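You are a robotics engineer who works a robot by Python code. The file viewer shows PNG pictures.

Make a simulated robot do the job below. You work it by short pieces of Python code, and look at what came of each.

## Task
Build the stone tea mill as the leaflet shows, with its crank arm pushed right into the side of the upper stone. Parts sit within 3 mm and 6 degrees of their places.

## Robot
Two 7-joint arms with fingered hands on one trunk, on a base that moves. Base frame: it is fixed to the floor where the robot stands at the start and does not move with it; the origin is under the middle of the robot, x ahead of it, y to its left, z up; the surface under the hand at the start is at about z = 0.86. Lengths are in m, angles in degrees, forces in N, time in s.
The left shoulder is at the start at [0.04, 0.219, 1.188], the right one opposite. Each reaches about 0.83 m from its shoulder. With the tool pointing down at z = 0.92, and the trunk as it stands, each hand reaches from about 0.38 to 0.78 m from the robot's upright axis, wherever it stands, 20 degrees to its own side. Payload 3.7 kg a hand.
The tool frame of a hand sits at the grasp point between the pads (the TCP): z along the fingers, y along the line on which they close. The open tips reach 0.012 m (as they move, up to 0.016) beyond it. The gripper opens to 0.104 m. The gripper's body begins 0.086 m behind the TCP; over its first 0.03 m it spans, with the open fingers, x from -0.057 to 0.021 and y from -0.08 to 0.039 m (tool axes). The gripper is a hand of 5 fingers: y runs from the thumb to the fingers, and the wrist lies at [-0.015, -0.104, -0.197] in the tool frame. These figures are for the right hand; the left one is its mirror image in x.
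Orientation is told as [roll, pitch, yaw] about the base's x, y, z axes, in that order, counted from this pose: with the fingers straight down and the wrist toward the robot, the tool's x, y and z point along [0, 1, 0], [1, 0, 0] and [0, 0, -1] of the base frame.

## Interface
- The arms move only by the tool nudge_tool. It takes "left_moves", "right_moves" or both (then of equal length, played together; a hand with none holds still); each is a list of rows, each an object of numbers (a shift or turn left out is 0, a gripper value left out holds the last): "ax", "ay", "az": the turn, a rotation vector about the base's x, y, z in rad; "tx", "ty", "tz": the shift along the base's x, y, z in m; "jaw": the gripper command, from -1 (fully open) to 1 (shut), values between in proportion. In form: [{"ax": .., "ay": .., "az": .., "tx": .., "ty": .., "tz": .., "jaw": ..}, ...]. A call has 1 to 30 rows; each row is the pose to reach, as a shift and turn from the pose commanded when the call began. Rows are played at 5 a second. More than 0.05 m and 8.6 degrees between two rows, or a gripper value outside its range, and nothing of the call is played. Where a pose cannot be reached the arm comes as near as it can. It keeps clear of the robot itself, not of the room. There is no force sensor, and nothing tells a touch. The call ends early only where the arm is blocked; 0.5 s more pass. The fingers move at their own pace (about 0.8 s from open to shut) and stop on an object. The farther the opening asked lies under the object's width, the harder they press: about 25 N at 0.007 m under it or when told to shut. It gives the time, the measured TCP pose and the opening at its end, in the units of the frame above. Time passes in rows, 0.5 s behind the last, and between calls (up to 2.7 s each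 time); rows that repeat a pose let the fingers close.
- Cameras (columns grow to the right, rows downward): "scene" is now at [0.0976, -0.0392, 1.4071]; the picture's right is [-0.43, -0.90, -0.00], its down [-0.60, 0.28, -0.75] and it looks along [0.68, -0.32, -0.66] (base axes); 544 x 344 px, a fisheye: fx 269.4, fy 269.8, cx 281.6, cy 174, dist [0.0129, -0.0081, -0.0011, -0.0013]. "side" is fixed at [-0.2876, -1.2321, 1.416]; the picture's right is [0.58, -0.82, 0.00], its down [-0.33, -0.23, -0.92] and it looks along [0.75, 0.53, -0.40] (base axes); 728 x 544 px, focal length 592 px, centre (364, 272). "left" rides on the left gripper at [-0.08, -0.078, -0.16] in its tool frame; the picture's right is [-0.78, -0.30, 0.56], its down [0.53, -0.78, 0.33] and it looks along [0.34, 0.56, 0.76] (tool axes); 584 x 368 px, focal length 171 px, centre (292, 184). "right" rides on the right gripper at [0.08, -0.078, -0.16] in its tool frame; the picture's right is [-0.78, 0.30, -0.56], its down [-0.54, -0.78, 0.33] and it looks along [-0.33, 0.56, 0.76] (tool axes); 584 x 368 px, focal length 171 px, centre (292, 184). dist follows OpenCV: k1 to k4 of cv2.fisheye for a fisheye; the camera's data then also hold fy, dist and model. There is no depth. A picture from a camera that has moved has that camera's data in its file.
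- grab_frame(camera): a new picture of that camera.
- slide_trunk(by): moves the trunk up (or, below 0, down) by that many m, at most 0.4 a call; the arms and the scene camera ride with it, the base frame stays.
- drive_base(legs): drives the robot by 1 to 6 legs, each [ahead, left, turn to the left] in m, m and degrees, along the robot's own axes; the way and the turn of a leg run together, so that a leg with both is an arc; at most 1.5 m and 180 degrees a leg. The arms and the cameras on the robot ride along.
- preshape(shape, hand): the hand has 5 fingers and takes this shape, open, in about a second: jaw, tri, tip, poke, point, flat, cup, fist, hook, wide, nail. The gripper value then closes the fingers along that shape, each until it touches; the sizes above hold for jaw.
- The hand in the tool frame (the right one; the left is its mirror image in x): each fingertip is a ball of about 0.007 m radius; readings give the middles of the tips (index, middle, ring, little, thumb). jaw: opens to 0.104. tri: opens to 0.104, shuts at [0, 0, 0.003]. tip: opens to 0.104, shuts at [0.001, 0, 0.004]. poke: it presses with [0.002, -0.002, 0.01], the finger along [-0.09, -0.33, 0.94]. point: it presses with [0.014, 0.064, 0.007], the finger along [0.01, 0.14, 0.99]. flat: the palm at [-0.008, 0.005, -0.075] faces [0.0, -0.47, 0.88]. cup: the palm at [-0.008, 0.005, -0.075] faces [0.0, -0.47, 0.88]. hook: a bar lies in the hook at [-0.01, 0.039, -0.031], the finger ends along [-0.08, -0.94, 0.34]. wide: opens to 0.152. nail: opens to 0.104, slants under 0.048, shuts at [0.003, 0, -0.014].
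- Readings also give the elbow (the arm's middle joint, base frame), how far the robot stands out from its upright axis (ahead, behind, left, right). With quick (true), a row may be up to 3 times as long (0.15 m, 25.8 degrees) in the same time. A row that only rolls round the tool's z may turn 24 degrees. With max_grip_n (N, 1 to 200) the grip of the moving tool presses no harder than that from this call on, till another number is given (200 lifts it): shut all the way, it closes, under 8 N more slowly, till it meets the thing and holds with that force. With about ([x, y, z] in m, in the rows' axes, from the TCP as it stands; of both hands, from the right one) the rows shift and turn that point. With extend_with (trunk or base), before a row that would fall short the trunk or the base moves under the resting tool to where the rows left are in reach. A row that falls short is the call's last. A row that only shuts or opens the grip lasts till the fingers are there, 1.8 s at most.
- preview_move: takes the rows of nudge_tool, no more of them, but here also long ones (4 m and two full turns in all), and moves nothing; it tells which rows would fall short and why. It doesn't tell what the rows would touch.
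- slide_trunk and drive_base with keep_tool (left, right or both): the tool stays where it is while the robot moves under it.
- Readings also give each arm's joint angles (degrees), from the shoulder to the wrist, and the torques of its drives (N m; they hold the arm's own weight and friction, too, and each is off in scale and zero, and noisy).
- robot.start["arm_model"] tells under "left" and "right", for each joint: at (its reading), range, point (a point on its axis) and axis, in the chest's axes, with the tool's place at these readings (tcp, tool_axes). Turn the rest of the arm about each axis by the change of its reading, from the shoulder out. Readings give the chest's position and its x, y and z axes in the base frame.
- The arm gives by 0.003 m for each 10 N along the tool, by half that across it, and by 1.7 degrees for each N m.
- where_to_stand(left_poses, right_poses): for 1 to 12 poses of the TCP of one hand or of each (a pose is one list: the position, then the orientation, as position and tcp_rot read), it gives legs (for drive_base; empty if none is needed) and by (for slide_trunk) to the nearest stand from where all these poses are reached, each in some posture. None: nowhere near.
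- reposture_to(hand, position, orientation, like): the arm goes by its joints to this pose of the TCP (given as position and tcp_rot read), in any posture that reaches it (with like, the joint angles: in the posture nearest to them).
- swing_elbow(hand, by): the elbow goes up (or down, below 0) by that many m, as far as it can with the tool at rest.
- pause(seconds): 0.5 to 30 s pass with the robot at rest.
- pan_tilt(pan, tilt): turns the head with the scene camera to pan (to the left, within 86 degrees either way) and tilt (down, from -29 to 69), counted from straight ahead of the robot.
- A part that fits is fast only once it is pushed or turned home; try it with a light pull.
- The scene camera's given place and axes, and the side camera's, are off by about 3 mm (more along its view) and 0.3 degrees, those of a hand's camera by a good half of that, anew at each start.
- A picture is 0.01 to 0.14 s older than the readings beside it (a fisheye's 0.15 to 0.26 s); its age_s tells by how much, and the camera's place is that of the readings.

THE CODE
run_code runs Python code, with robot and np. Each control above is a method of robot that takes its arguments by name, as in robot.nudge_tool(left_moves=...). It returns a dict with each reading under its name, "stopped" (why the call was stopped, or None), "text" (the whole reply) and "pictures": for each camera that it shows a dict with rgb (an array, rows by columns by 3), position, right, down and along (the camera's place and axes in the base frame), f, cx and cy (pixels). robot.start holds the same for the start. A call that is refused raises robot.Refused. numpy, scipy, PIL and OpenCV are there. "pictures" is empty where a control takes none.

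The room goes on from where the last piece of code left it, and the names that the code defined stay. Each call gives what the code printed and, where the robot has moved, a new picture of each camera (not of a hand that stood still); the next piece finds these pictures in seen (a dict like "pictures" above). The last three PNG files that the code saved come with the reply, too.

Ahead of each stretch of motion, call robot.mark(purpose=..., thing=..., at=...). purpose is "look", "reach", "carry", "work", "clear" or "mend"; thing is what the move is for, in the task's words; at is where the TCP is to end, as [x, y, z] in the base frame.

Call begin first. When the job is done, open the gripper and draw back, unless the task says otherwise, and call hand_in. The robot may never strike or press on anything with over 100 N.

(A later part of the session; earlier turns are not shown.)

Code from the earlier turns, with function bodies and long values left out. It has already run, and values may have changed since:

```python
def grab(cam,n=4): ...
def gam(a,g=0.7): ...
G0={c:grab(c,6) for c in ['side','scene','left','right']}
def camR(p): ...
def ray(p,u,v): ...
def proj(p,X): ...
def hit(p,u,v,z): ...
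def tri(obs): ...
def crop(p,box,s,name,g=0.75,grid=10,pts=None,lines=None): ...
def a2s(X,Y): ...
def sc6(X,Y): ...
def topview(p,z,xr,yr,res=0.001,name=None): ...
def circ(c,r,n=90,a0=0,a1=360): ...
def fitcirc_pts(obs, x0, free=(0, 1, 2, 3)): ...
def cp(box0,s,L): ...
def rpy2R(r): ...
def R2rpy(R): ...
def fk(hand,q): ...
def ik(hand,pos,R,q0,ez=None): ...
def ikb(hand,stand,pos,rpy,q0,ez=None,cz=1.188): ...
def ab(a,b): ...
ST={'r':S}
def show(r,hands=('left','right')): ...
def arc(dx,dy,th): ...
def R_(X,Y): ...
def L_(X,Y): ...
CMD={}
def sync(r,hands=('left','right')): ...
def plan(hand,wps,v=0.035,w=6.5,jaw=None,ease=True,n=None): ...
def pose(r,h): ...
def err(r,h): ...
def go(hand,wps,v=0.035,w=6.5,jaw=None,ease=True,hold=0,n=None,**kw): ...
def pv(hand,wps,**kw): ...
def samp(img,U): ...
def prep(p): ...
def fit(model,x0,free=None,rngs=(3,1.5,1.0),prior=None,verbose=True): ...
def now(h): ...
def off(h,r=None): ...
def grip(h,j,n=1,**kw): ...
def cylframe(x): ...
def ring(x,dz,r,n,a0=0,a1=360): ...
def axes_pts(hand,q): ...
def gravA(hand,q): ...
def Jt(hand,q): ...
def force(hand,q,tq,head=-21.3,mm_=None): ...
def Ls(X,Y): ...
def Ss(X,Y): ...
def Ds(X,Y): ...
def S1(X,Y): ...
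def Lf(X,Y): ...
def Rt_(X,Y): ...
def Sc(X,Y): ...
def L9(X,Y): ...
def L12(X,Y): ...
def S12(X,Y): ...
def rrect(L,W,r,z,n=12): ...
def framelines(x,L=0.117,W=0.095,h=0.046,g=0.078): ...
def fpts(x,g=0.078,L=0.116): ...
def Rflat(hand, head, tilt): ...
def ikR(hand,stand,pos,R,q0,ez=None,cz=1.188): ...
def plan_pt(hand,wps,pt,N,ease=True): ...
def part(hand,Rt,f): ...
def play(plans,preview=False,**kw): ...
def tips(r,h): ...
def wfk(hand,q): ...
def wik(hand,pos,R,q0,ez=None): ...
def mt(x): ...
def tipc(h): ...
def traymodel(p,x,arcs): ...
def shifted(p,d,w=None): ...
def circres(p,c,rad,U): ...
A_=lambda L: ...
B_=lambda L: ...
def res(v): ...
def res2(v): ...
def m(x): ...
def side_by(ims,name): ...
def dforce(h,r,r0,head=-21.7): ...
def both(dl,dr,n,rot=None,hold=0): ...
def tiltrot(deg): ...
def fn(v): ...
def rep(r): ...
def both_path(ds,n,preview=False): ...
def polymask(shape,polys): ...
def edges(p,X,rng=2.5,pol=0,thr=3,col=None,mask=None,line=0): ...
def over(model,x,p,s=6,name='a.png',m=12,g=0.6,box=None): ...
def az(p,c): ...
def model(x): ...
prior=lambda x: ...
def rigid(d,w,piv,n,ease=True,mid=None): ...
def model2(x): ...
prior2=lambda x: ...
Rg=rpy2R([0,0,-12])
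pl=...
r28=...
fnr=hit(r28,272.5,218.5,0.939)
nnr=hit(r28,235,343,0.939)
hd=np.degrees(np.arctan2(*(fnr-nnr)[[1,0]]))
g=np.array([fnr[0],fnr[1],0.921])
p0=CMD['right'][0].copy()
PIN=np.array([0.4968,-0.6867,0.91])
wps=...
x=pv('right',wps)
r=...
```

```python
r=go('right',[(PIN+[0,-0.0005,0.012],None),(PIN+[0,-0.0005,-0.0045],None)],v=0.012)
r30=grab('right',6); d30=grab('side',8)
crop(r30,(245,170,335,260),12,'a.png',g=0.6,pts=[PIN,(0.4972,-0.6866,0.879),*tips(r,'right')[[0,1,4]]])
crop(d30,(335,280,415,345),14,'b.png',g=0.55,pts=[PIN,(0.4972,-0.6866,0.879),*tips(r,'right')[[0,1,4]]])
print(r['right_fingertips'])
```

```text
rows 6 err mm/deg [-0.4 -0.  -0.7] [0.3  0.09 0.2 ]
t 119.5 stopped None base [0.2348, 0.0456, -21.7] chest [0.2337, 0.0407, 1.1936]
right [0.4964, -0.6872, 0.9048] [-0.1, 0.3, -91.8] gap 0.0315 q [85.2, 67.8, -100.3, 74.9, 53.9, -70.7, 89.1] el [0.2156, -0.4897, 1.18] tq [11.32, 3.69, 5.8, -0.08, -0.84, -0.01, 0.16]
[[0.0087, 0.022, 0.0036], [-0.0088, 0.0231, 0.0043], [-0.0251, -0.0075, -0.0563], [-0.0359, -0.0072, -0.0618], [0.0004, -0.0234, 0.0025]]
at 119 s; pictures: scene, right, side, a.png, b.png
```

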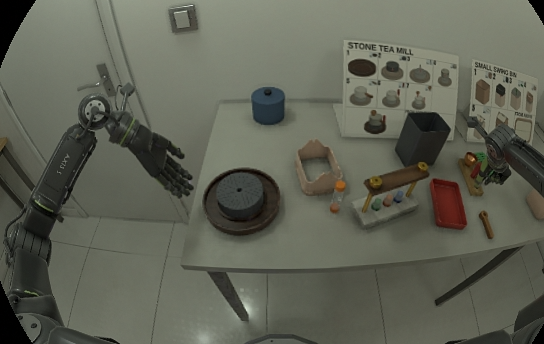

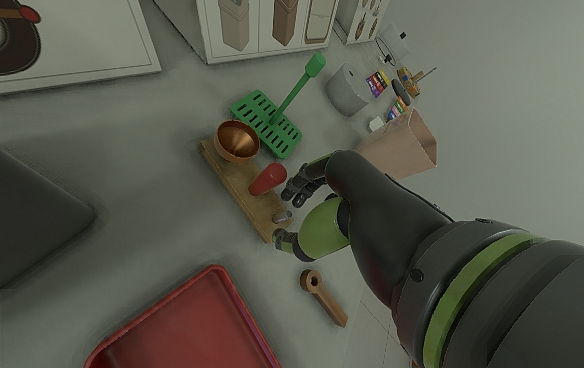

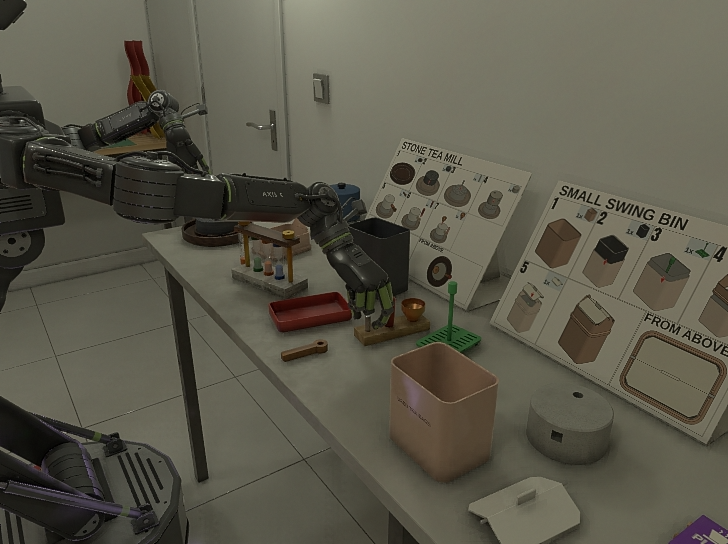

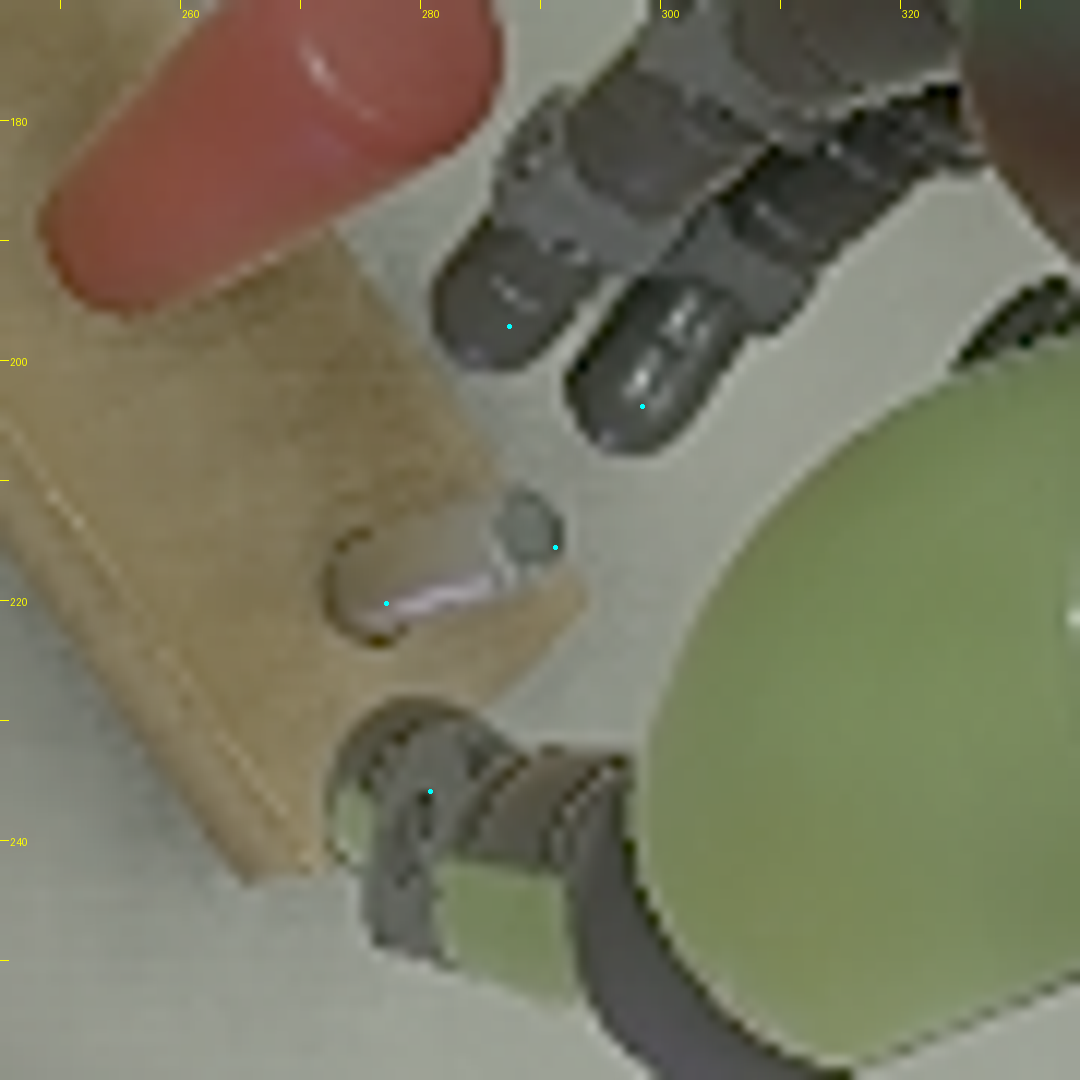

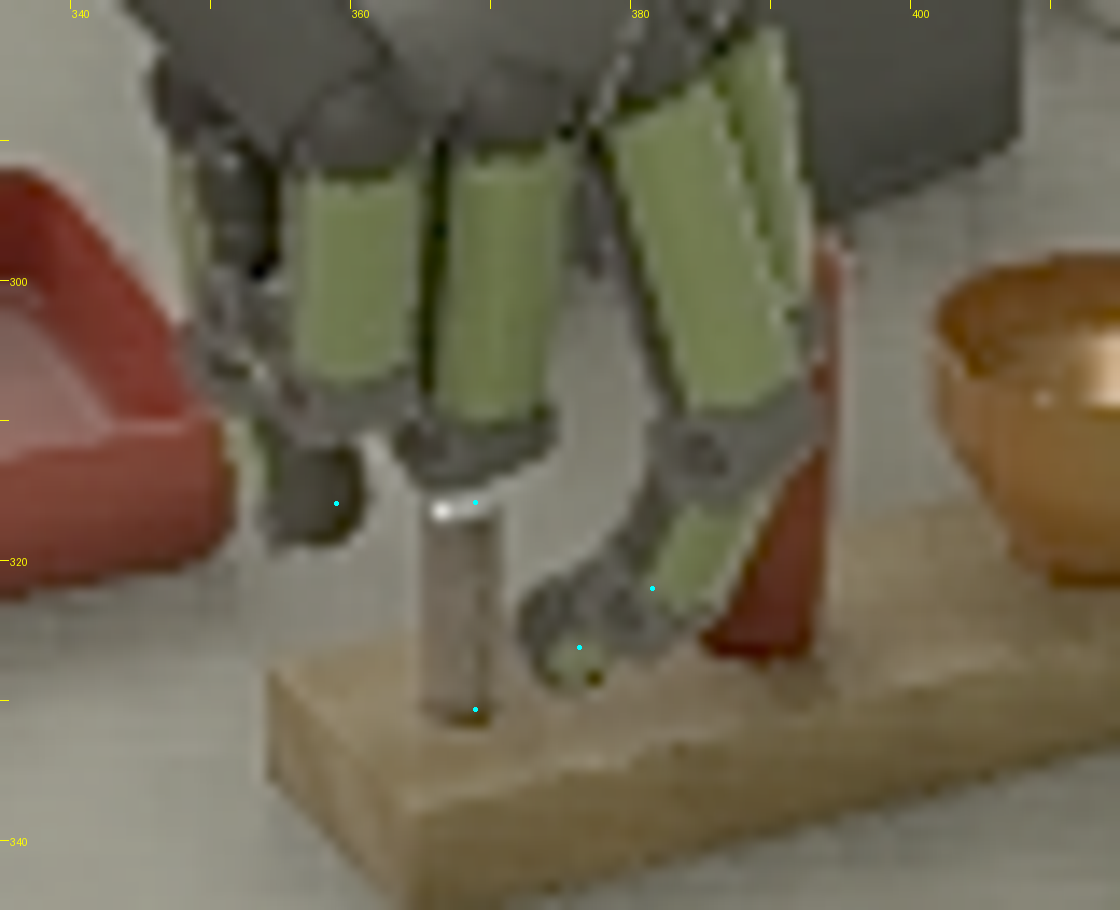

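```python
r=grip('right',1.0,max_grip_n=12)
r31=grab('right',5); d31=grab('side',6)
robot.mark(purpose='carry',thing='steel pin',at=[0.716,-0.042,0.935])
p0=CMD['right'][0].copy()
r=go('right',[(p0+[0,0,0.035],None)],v=0.008,ease=False); print(r['right_fingertips'])
r32=grab('right',6); d32=grab('side',10)
side_by([crop(p,(255,185,315,245),10,None,g=0.6) for p in (r31,r32)],'a.png')
side_by([crop(d31,(345,295,395,345),12,None,g=0.55),crop(d32,(345,280,395,345),12,None,g=0.55)],'b.png')
```

```text
err [-0.7 -0.1 -0.6] [0.3  0.09 0.2 ]
t 121.0 stopped None base [0.2348, 0.0457, -21.7] chest [0.2337, 0.0407, 1.1936]
right [0.4961, -0.6873, 0.9049] [-0.1, 0.3, -91.8] gap 0.0013 q [85.2, 67.8, -100.3, 74.9, 53.9, -70.7, 89.1] el [0.2125, -0.493, 1.1794] tq [11.18, 2.58, 5.7, -0.55, -0.78, 0.13, 0.15]
[[0.0088, 0.003, 0.0039], [-0.0083, 0.0071, 0.004], [-0.0249, -0.0078, -0.0568], [-0.0368, -0.0081, -0.0632], [0.0005, -0.0102, 0.0019]]
rows 5 err mm/deg [ 0.2  0.2 -0.2] [0.3  0.09 0.2 ]
t 122.5 stopped None base [0.2348, 0.0456, -21.7] chest [0.2347, 0.0417, 1.1969]
right [0.497, -0.687, 0.9403] [-0.1, 0.3, -91.8] gap 0.0 q [89.1, 68.8, -99.6, 76.3, 54.8, -74.5, 86.6] el [0.2047, -0.4947, 1.1928] tq [11.79, 2.71, 5.99, -0.52, -0.73, 0.11, 0.08]
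[[0.0084, 0.0006, 0.003], [-0.0099, 0.0022, 0.0026], [-0.025, -0.0055, -0.065], [-0.0374, -0.005, -0.07], [-0.0002, -0.0032, 0.0007]]
at 124 s; pictures: scene, right, side, a.png, b.png
```

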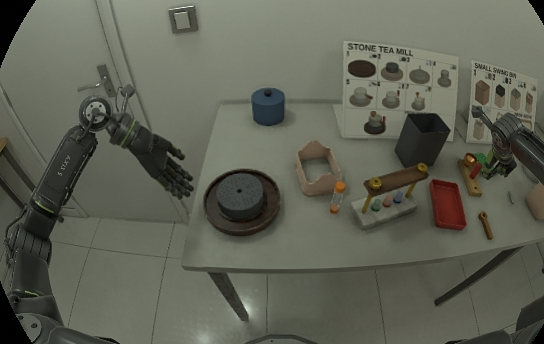

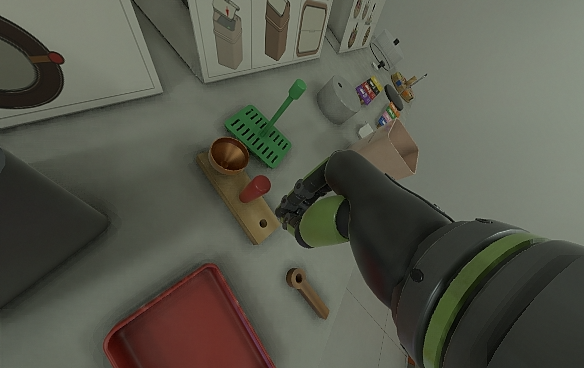

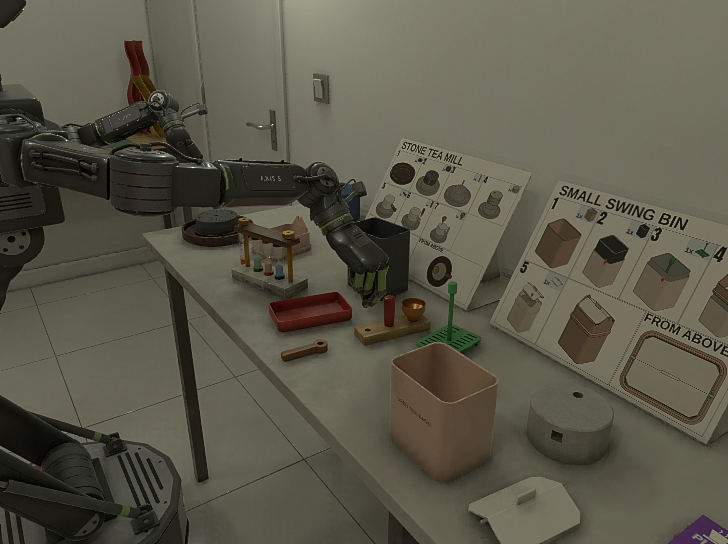

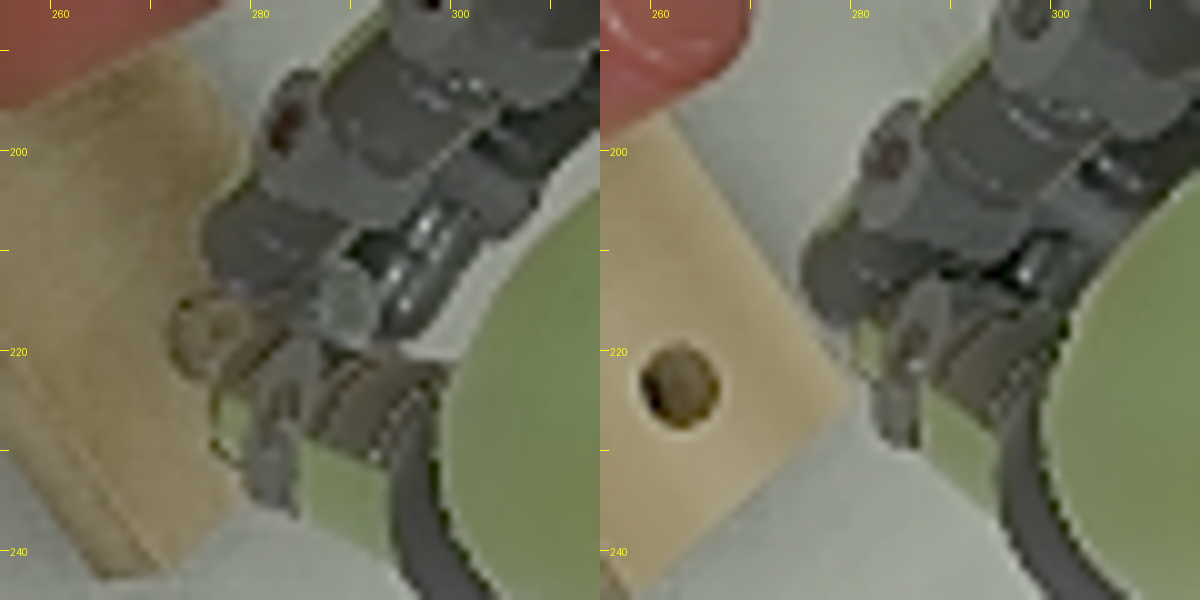

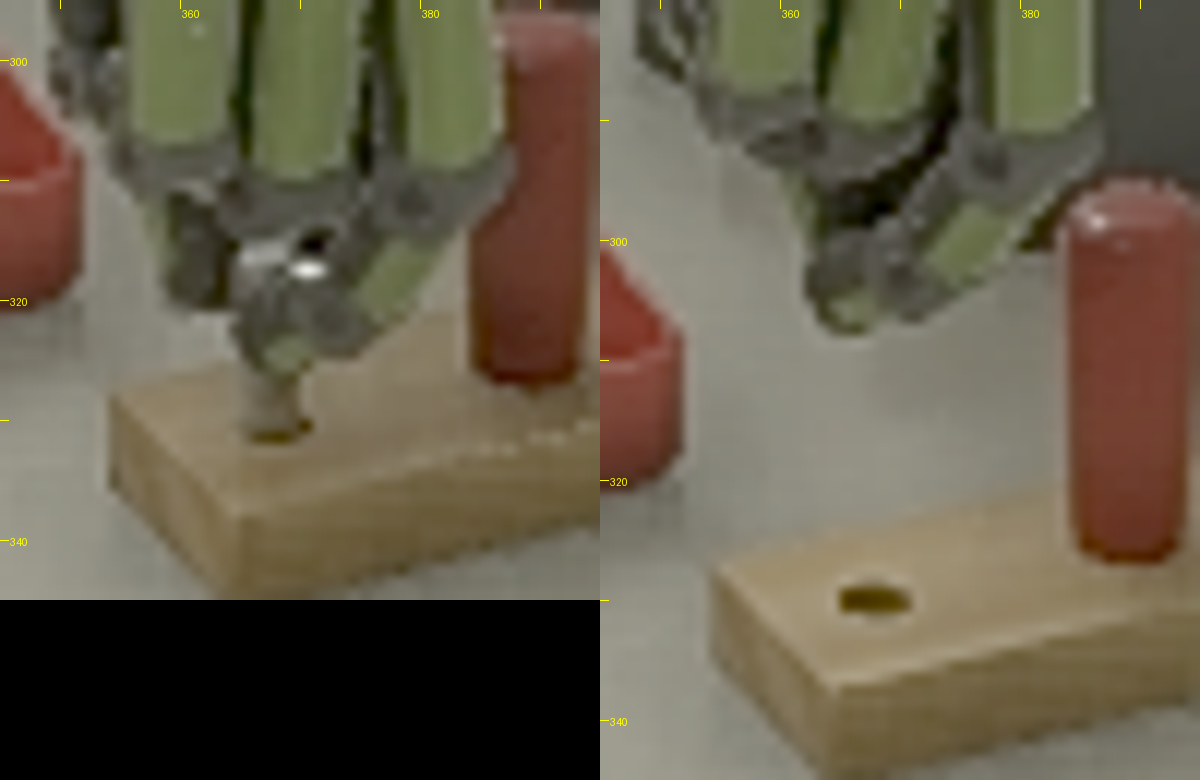

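```python
G33={c:grab(c,8) for c in ['scene','side','right','left']}
crop(G33['scene'],(455,150,544,250),11,'a.png',g=0.6)
crop(G33['side'],(270,280,520,420),5,'b.png',g=0.6)
crop(G33['right'],(190,90,430,330),5,'c.png',g=0.6)
print(hit(G33['scene'],511,198,0.868))
```

```text
[ 0.4082 -0.8216  0.868 ]
at 124 s; pictures: a.png, b.png, c.png
```

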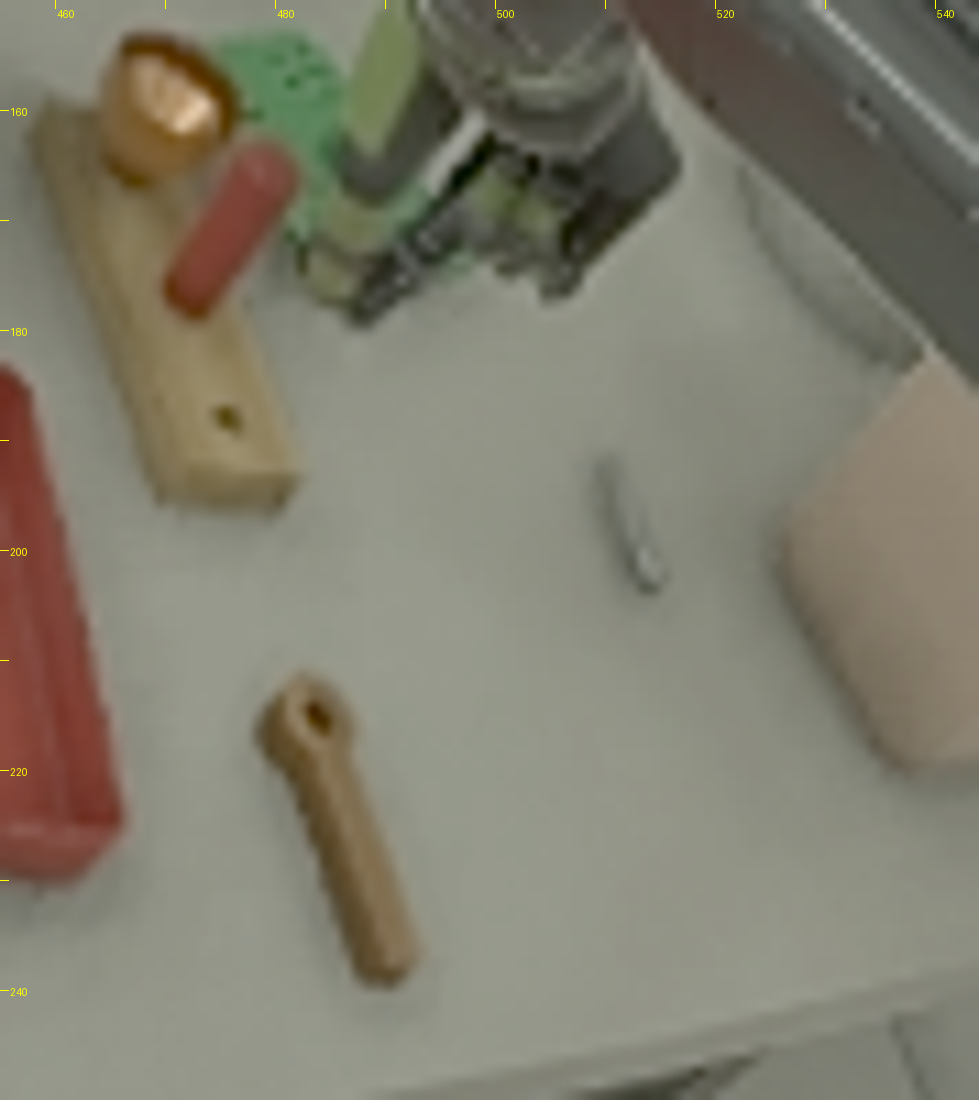

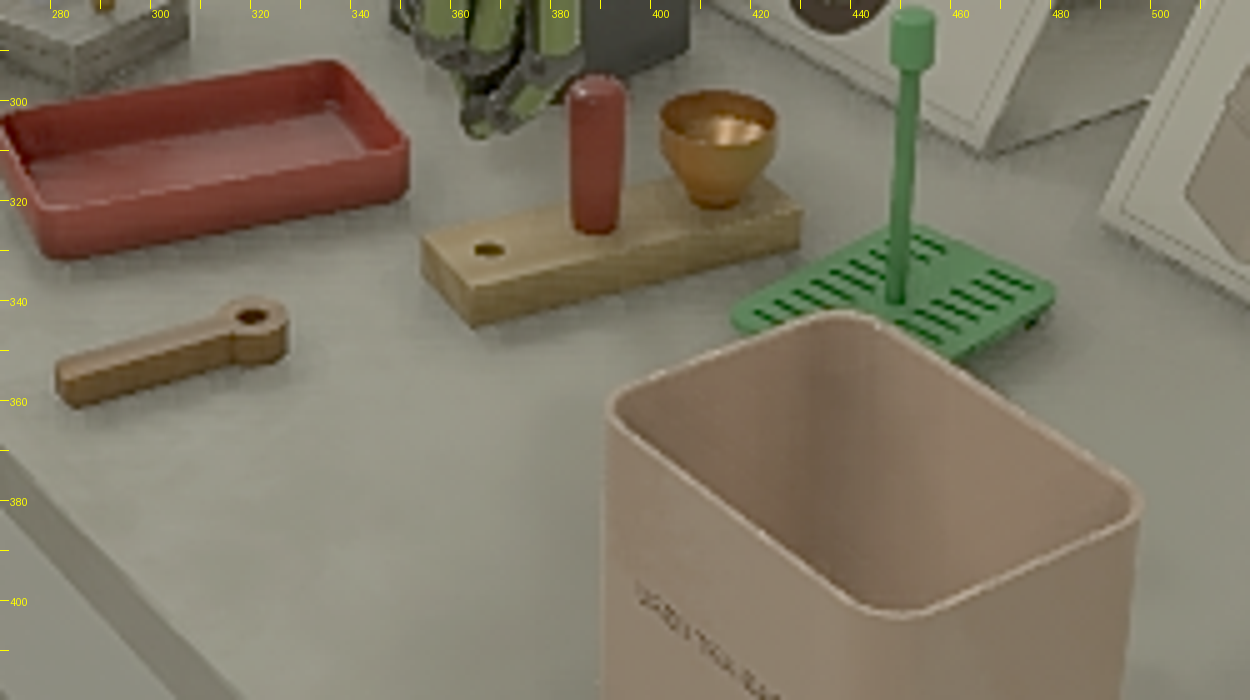

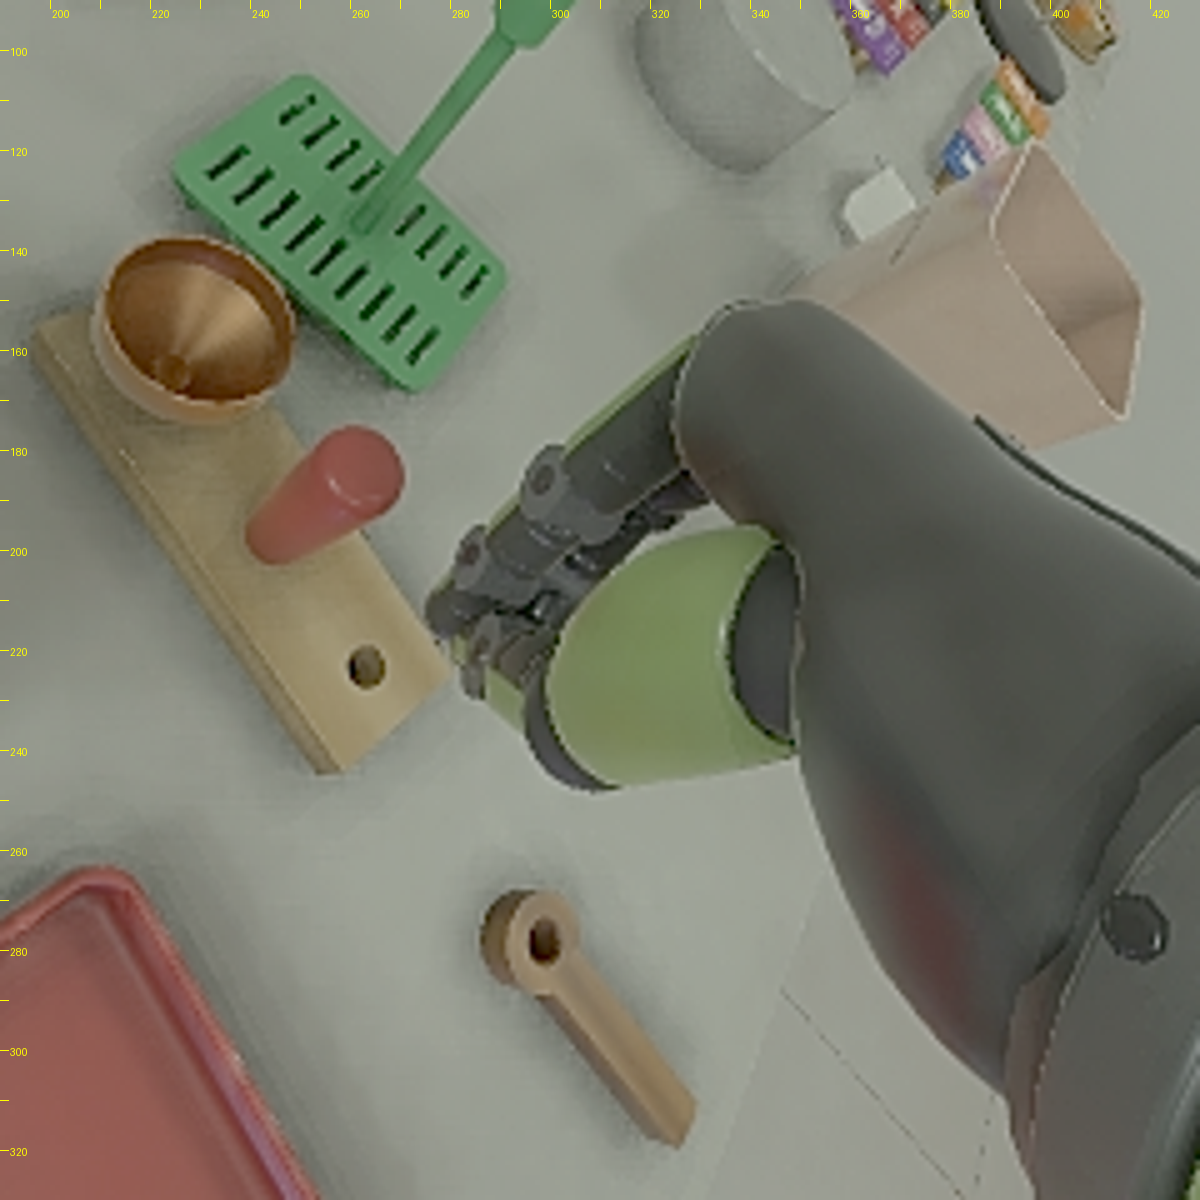

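```python
s=G33['scene']
e1=hit(s,455+606/11-0.6,150+462/11+0.8,0.868); e2=hit(s,455+652/11-0.6,150+585/11+0.8,0.868); print(e1,e2,np.linalg.norm(e1-e2),np.degrees(np.arctan2(*(e1-e2)[[1,0]])))
print('check crank hole',hit(s,455+319/11-0.6,150+714/11+0.8,0.876),'block hole',hit(s,455+228/11-0.6,150+416/11+0.8,0.879))
def Rroll(yaw,beta,hand='right'):
    # index side down by beta, closing axis horizontal with heading yaw
    s_=1 if hand=='right' else -1
    return rpy2R([-s_*beta,0,yaw])
for b in (-0.36,-0.42):
    st=[*ab(-0.32,b),-21.5]
    print('stand',b,'pick',ikR('right',st,(0.408,-0.82,0.866),Rroll(-115,-10),[85,68,-100,75,54,-70,89],1.17))
    for yaw in (40,60,80,100):
        R=Rroll(yaw,75); g=np.array([0.716,-0.042,0.95]); p=g-R@[0.003,0,-0.014]
        print('  ins',yaw,'z',R[:,2].round(2),'cam',(p+R@[0.08,-0.078,-0.16]).round(3),'wrist',(p+R@[-0.015,-0.104,-0.197]).round(3),ikR('right',st,p,R,[60,30,-90,100,90,-50,-60],1.12))
    print('  left keep',ikR('left',st,CMD['left'][0],CMD['left'][1],ST['r']['left_joint angles'],1.1))
```

```text
[ 0.4257 -0.8353  0.868 ] [ 0.3865 -0.8111  0.868 ] 0.04606296124393127 -31.778273363279894
check crank hole [ 0.4163 -0.6363  0.876 ] block hole [ 0.4997 -0.6844  0.879 ]
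stand -0.36 pick (array([  84.,   68., -108.,   76.,   53.,  -71.,  119.]), np.float64(0.0), array([ 0.15 , -0.619,  1.17 ]))
  ins 40 z [ 0.62 -0.74 -0.26] cam [0.553 0.031 0.913] wrist [0.526 0.023 1.015] (array([ 56., -20., -90.,  72., -22., -78.,   7.]), np.float64(0.0104), array([ 0.4  , -0.273,  1.024]))
  ins 60 z [ 0.84 -0.48 -0.26] cam [ 0.538 -0.029  0.913] wrist [ 0.515 -0.046  1.015] (array([  78.,  -16., -112.,   80.,   -4.,  -68.,   27.]), np.float64(0.0), array([ 0.44, -0.31,  1.12]))
  ins 80 z [ 0.95 -0.17 -0.26] cam [ 0.544 -0.091  0.913] wrist [ 0.528 -0.115  1.015] (array([  78.,   -5., -111.,   86.,  -14.,  -45.,   26.]), np.float64(0.0), array([ 0.432, -0.372,  1.12 ]))
  ins 100 z [ 0.95  0.17 -0.26] cam [ 0.571 -0.147  0.913] wrist [ 0.565 -0.174  1.015] (array([  78.,    2., -109.,   82.,  -38.,  -16.,   42.]), np.float64(0.0), array([ 0.421, -0.409,  1.119]))
  left keep (array([ 51.,  62., -33.,  80., -72.,  94., -72.]), np.float64(0.0), array([0.516, 0.311, 1.1  ]))
stand -0.42 pick (array([  84.,   66., -107.,   85.,   51.,  -78.,  128.]), np.float64(0.0), array([ 0.138, -0.675,  1.17 ]))
  ins 40 z [ 0.62 -0.74 -0.26] cam [0.553 0.031 0.913] wrist [0.526 0.023 1.015] (array([ 56., -20., -90.,  71., -22., -68.,   8.]), np.float64(0.034), array([ 0.379, -0.329,  1.025]))
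  ins 60 z [ 0.84 -0.48 -0.26] cam [ 0.538 -0.029  0.913] wrist [ 0.515 -0.046  1.015] (array([ 57., -20., -90.,  69., -20., -57.,   4.]), np.float64(0.0087), array([ 0.383, -0.331,  1.032]))
  ins 80 z [ 0.95 -0.17 -0.26] cam [ 0.544 -0.091  0.913] wrist [ 0.528 -0.115  1.015] (array([  78.,  -16., -111.,   72.,  -11.,  -42.,   27.]), np.float64(0.0), array([ 0.418, -0.366,  1.12 ]))
  ins 100 z [ 0.95  0.17 -0.26] cam [ 0.571 -0.147  0.913] wrist [ 0.565 -0.174  1.015] (array([  78.,   -9., -110.,   70.,  -38.,  -15.,   45.]), np.float64(0.0), array([ 0.415, -0.405,  1.119]))
  left keep (array([ 51.,  61., -28.,  69., -75., 103., -81.]), np.float64(0.0), array([0.497, 0.252, 1.1  ]))
at 124 s; pictures: none, as the robot has not moved
```

```python
robot.mark(purpose='mend',thing='steel pin that fell on the table',at=[0.398,-0.82,0.865])
r=robot.drive_base(legs=[[0,-0.15,0]],keep_tool='left'); show(r); ST['r']=r; sync(r)
r=robot.preshape(shape='nail',hand='right'); ST['r']=r; print(r['right_fingertips'],r['right_finger_gap'])
PC=np.array([0.405,-0.8245,0.868]); ph=-32; ax_=np.array([np.cos(np.radians(ph)),np.sin(np.radians(ph)),0])
Rp=Rroll(ph-90,-8)
rows,end=plan('right',[(PC-0.012*ax_+[0,0,0.04],Rp)],v=0.015,w=5)
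for i,r_ in enumerate(rows): r_['jaw']=float(min(0.62,-1+1.62*(i+1)/4))
if play({'right':(rows,end)},preview=True):
    r=play({'right':(rows,end)}); print(r['right_fingertips'],tips(r,'right')[[0,4]])
    r34=grab('right',6); crop(r34,(235,170,335,270),11,'a.png',g=0.6,pts=[PC+0.023*ax_,PC-0.023*ax_,*tips(r,'right')[[0,4]]])
```

```text
t 127.7 stopped None base [0.177, -0.095, -21.4] chest [0.1802, -0.0992, 1.1965]
left [0.7412, 0.0231, 1.0363] [-10.8, 77.8, 62.1] gap 0.0001 q [45.2, 62.4, -27.4, 82.0, -72.6, 95.2, -73.4] el [0.5091, 0.3058, 1.1003] tq [7.32, 12.32, 3.73, 1.46, 0.73, -0.13, -0.13]
right [0.442, -0.8272, 0.9394] [-0.1, 0.3, -91.9] gap 0.0 q [89.0, 68.7, -99.6, 76.3, 54.8, -74.4, 86.7] el [0.1577, -0.6341, 1.1902] tq [11.63, 2.12, 5.84, -0.23, -0.76, 0.09, 0.12]
[[0.0014, 0.0561, 0.0025], [-0.0096, -0.0049, -0.0451], [-0.0249, -0.0068, -0.059], [-0.0356, -0.0079, -0.0634], [0.0, -0.0558, 0.0029]] 0.0969
every row is in reach
right fingertips at the last pose, as now bent (base frame): [[0.366, -0.867, 0.905], [0.384, -0.806, 0.951], [0.37, -0.796, 0.963], [0.362, -0.787, 0.965], [0.426, -0.769, 0.906]]
right err [0.2 0.1 0.1] [-0.08  0.05 -0.2 ]
t 131.0 stopped None base [0.177, -0.0949, -21.4] chest [0.1802, -0.0987, 1.1965]
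right [0.395, -0.818, 0.9081] [8.0, -0.1, -122.2] gap 0.0193 q [82.7, 71.1, -98.0, 81.5, 52.6, -84.5, 120.9] el [0.1395, -0.6324, 1.1764] tq [10.3, 4.06, 5.65, -0.5, -0.71, -0.1, 0.07]
[[0.003, 0.0153, -0.0147], [-0.0089, -0.004, -0.0482], [-0.0257, -0.0074, -0.057], [-0.0365, -0.0082, -0.0627], [0.0024, -0.0177, -0.0148]] [[ 0.3876 -0.8314  0.9231]
 [ 0.4047 -0.8032  0.9231]]
at 131 s; pictures: scene, right, side, a.png
```

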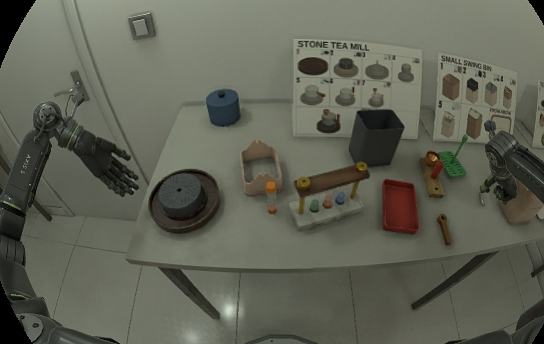

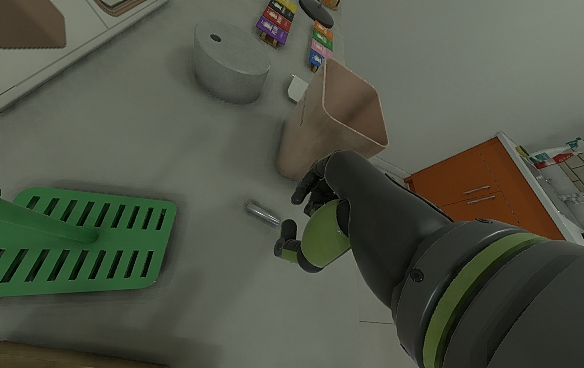

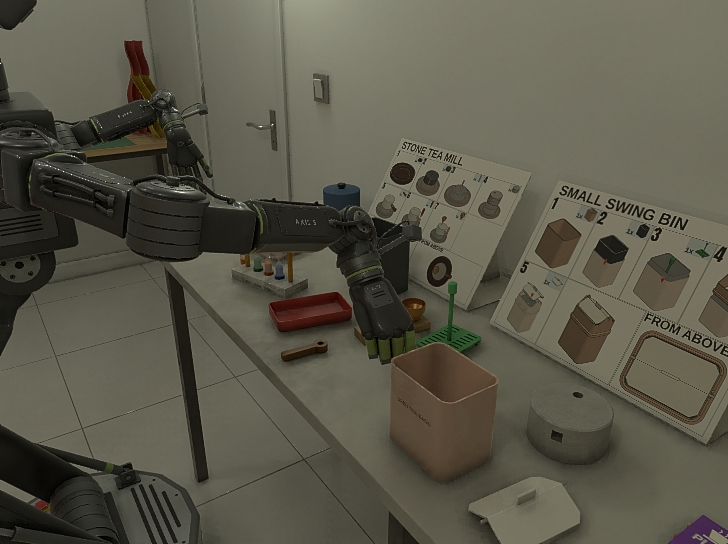

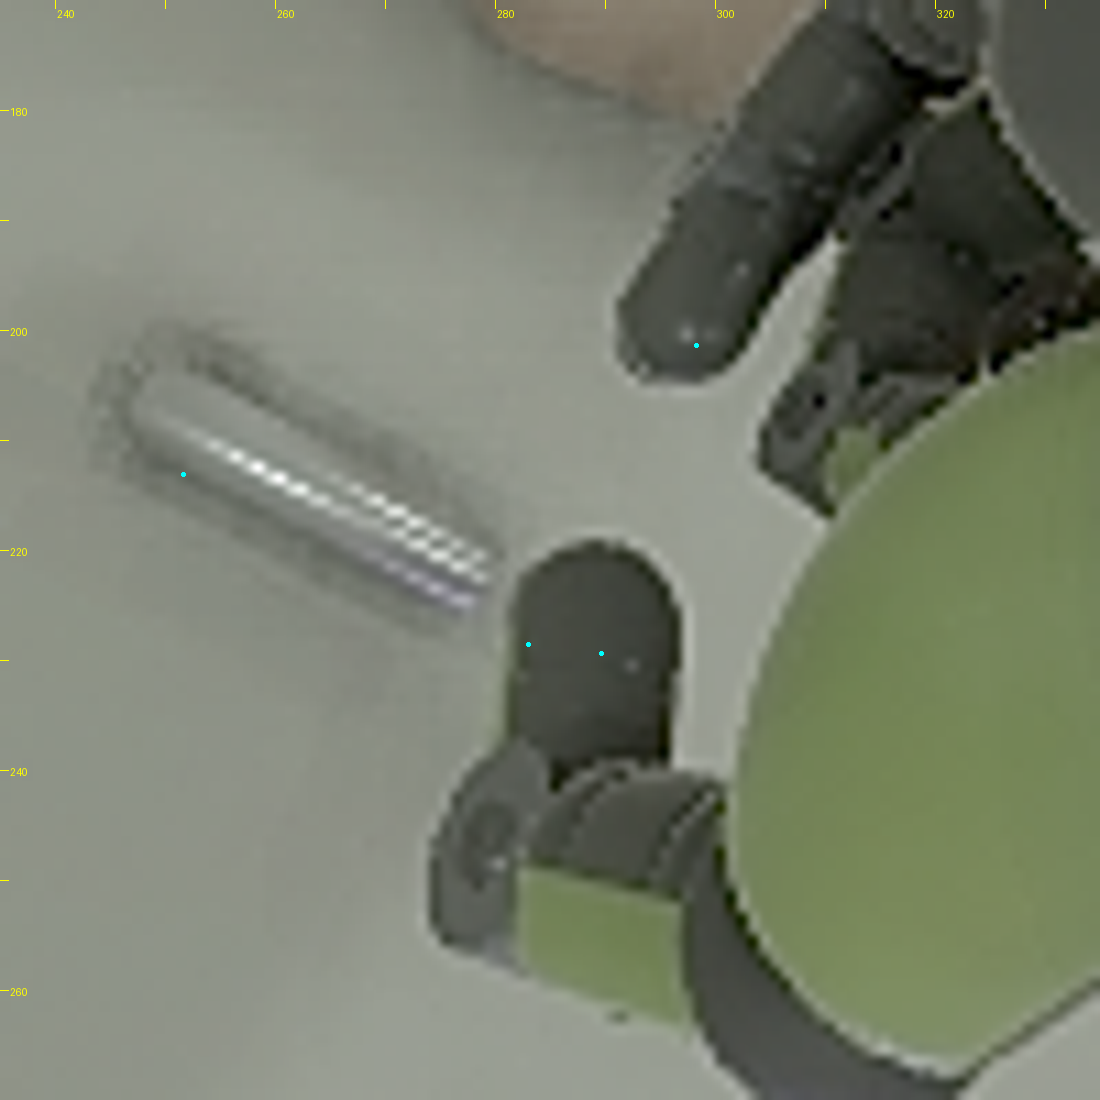

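```python
def corr(p,hand,r=None):
    """hand camera with its mount offset (in camera axes right, down, along)"""
    d=CO[hand]; return shifted(p,d[0]*p['right']+d[1]*p['down']+d[2]*p['along'])
CO={'right':np.array([0.001,0.0027,0.0035]),'left':np.array([0,0,0.0])}
q=corr(r34,'right')
print(proj(q,tips(ST['r'],'right')[[0,4]]))
crop(r34,(240,195,290,240),22,'a.png',g=0.8,grid=5)
d34=grab('side',6); crop(d34,(345,310,425,375),14,'b.png',g=0.55,pts=tips(ST['r'],'right'))
s34=grab('scene',6); crop(s34,(455,160,525,225),14,'c.png',g=0.6,pts=tips(ST['r'],'right')[[0,4]])
```

```text
[[297.5259 199.2001]
 [288.5673 227.5562]]
at 131 s; pictures: a.png, b.png, c.png
```

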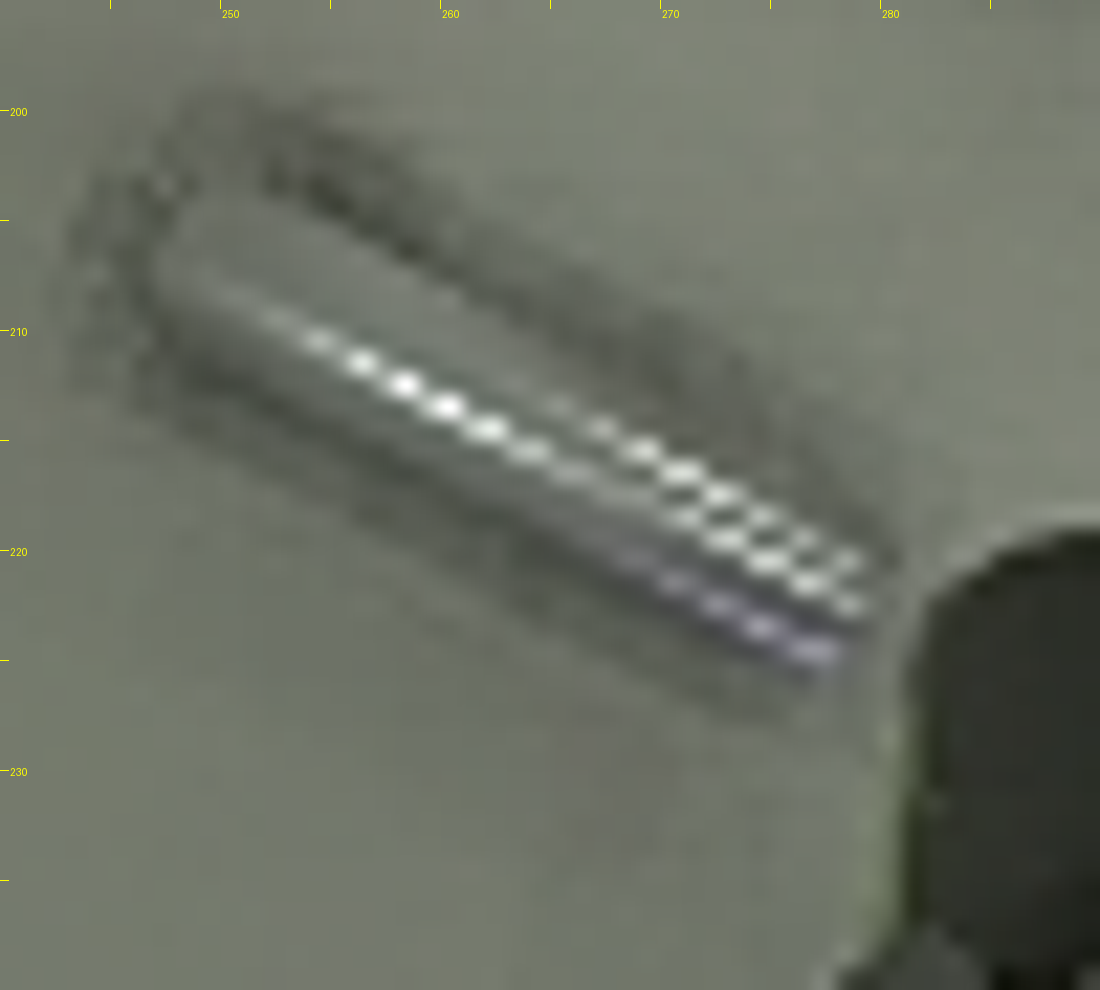

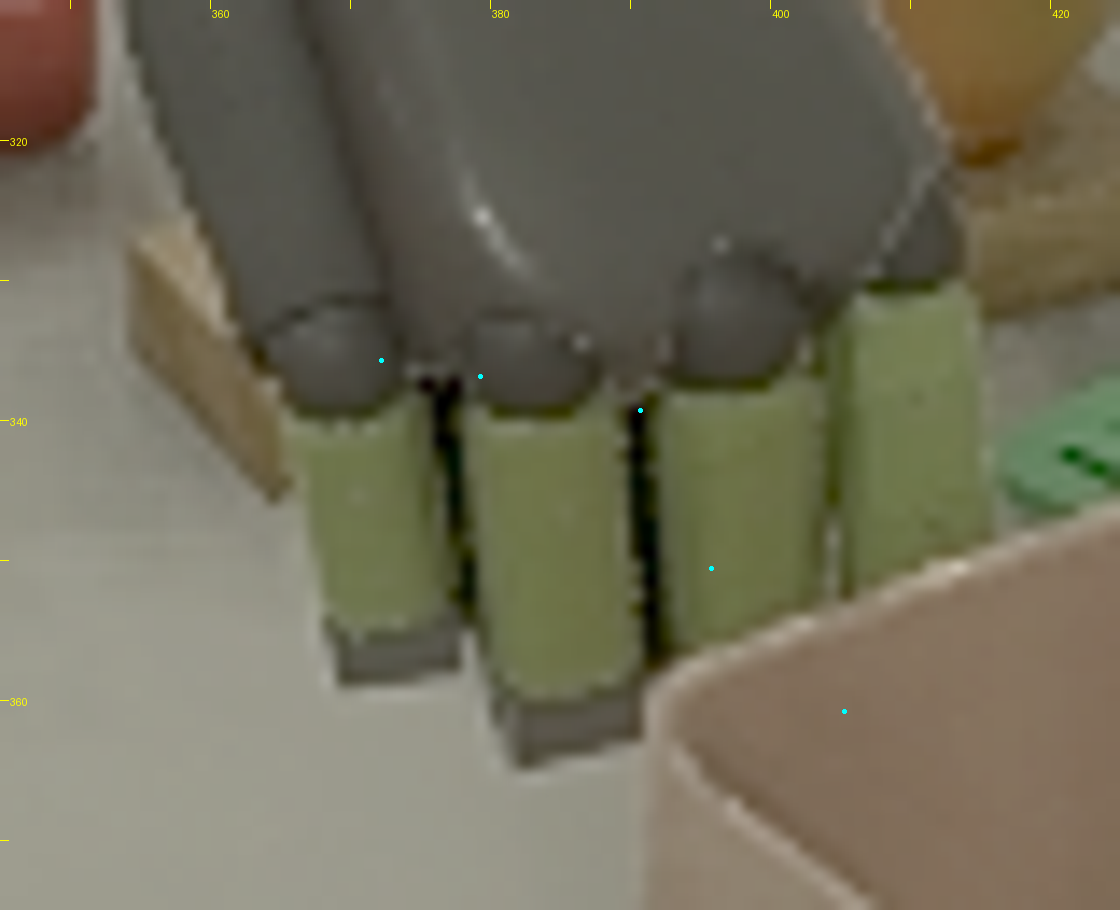

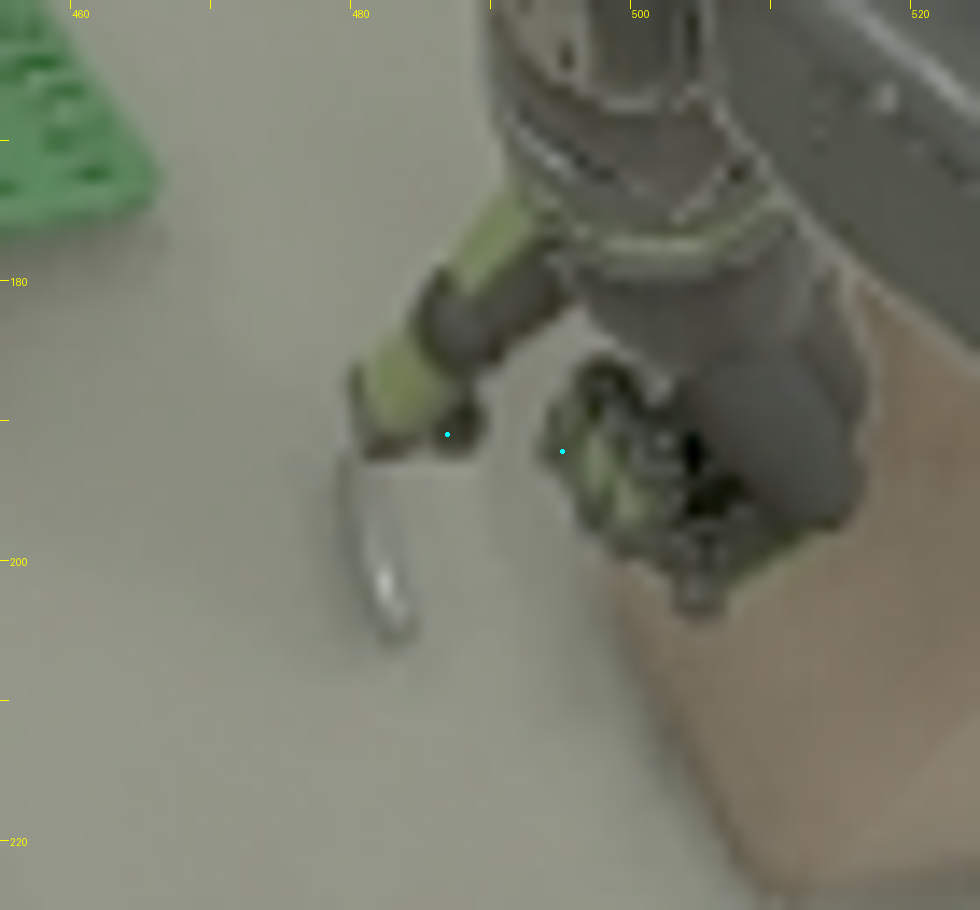

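```python
e1=hit(q,248.2,206.4,0.868); e2=hit(q,279.3,222.9,0.868); ph=np.degrees(np.arctan2(*(e1-e2)[[1,0]])); print(e1,e2,np.linalg.norm(e1-e2),ph)
ax_=(e1-e2)/np.linalg.norm(e1-e2)
NM=np.array([0.0027,-0.0012,-0.0148])
Rp=Rroll(ph-90,-10)
g=e2+0.0115*ax_; g[2]=0.864+0.007+0.004
r=play({'right':plan_pt('right',[(g+[0,0,0.018],Rp,1),(g,Rp,0.8)],NM,6)})
print(tips(r,'right')[[0,4]],r['right_fingertips'])
r35=grab('right',6); q=corr(r35,'right'); crop(q,(250,185,320,255),15,'a.png',g=0.7,pts=[e1,e2,*tips(r,'right')[[0,4]]])
s35=grab('scene',6); crop(s35,(455,165,525,225),14,'c.png',g=0.6,pts=[e1,e2,*tips(r,'right')[[0,4]]])
```

```text
[ 0.4263 -0.8433  0.868 ] [ 0.3884 -0.8183  0.868 ] 0.04542140357837448 -33.468818896026534
right max step 0.012 1.1
right err [0.1 1.6 1.4] [-0.11 -0.17  0.07]
t 132.8 stopped None base [0.177, -0.0949, -21.4] chest [0.1802, -0.0982, 1.1978]
right [0.3974, -0.824, 0.8614] [10.2, 0.0, -123.4] gap 0.021 q [77.8, 68.5, -100.8, 77.2, 51.6, -77.0, 126.9] el [0.1508, -0.6302, 1.1664] tq [11.01, 5.29, 5.55, -0.23, -0.72, -0.33, 0.07]
[[ 0.3887 -0.8384  0.8758]
 [ 0.4069 -0.8091  0.8764]] [[0.0032, 0.0168, -0.0141], [-0.0088, -0.0029, -0.0479], [-0.0257, -0.0074, -0.057], [-0.0364, -0.0086, -0.0613], [0.0024, -0.0177, -0.0148]]
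at 133 s; pictures: scene, right, side, a.png, c.png
```

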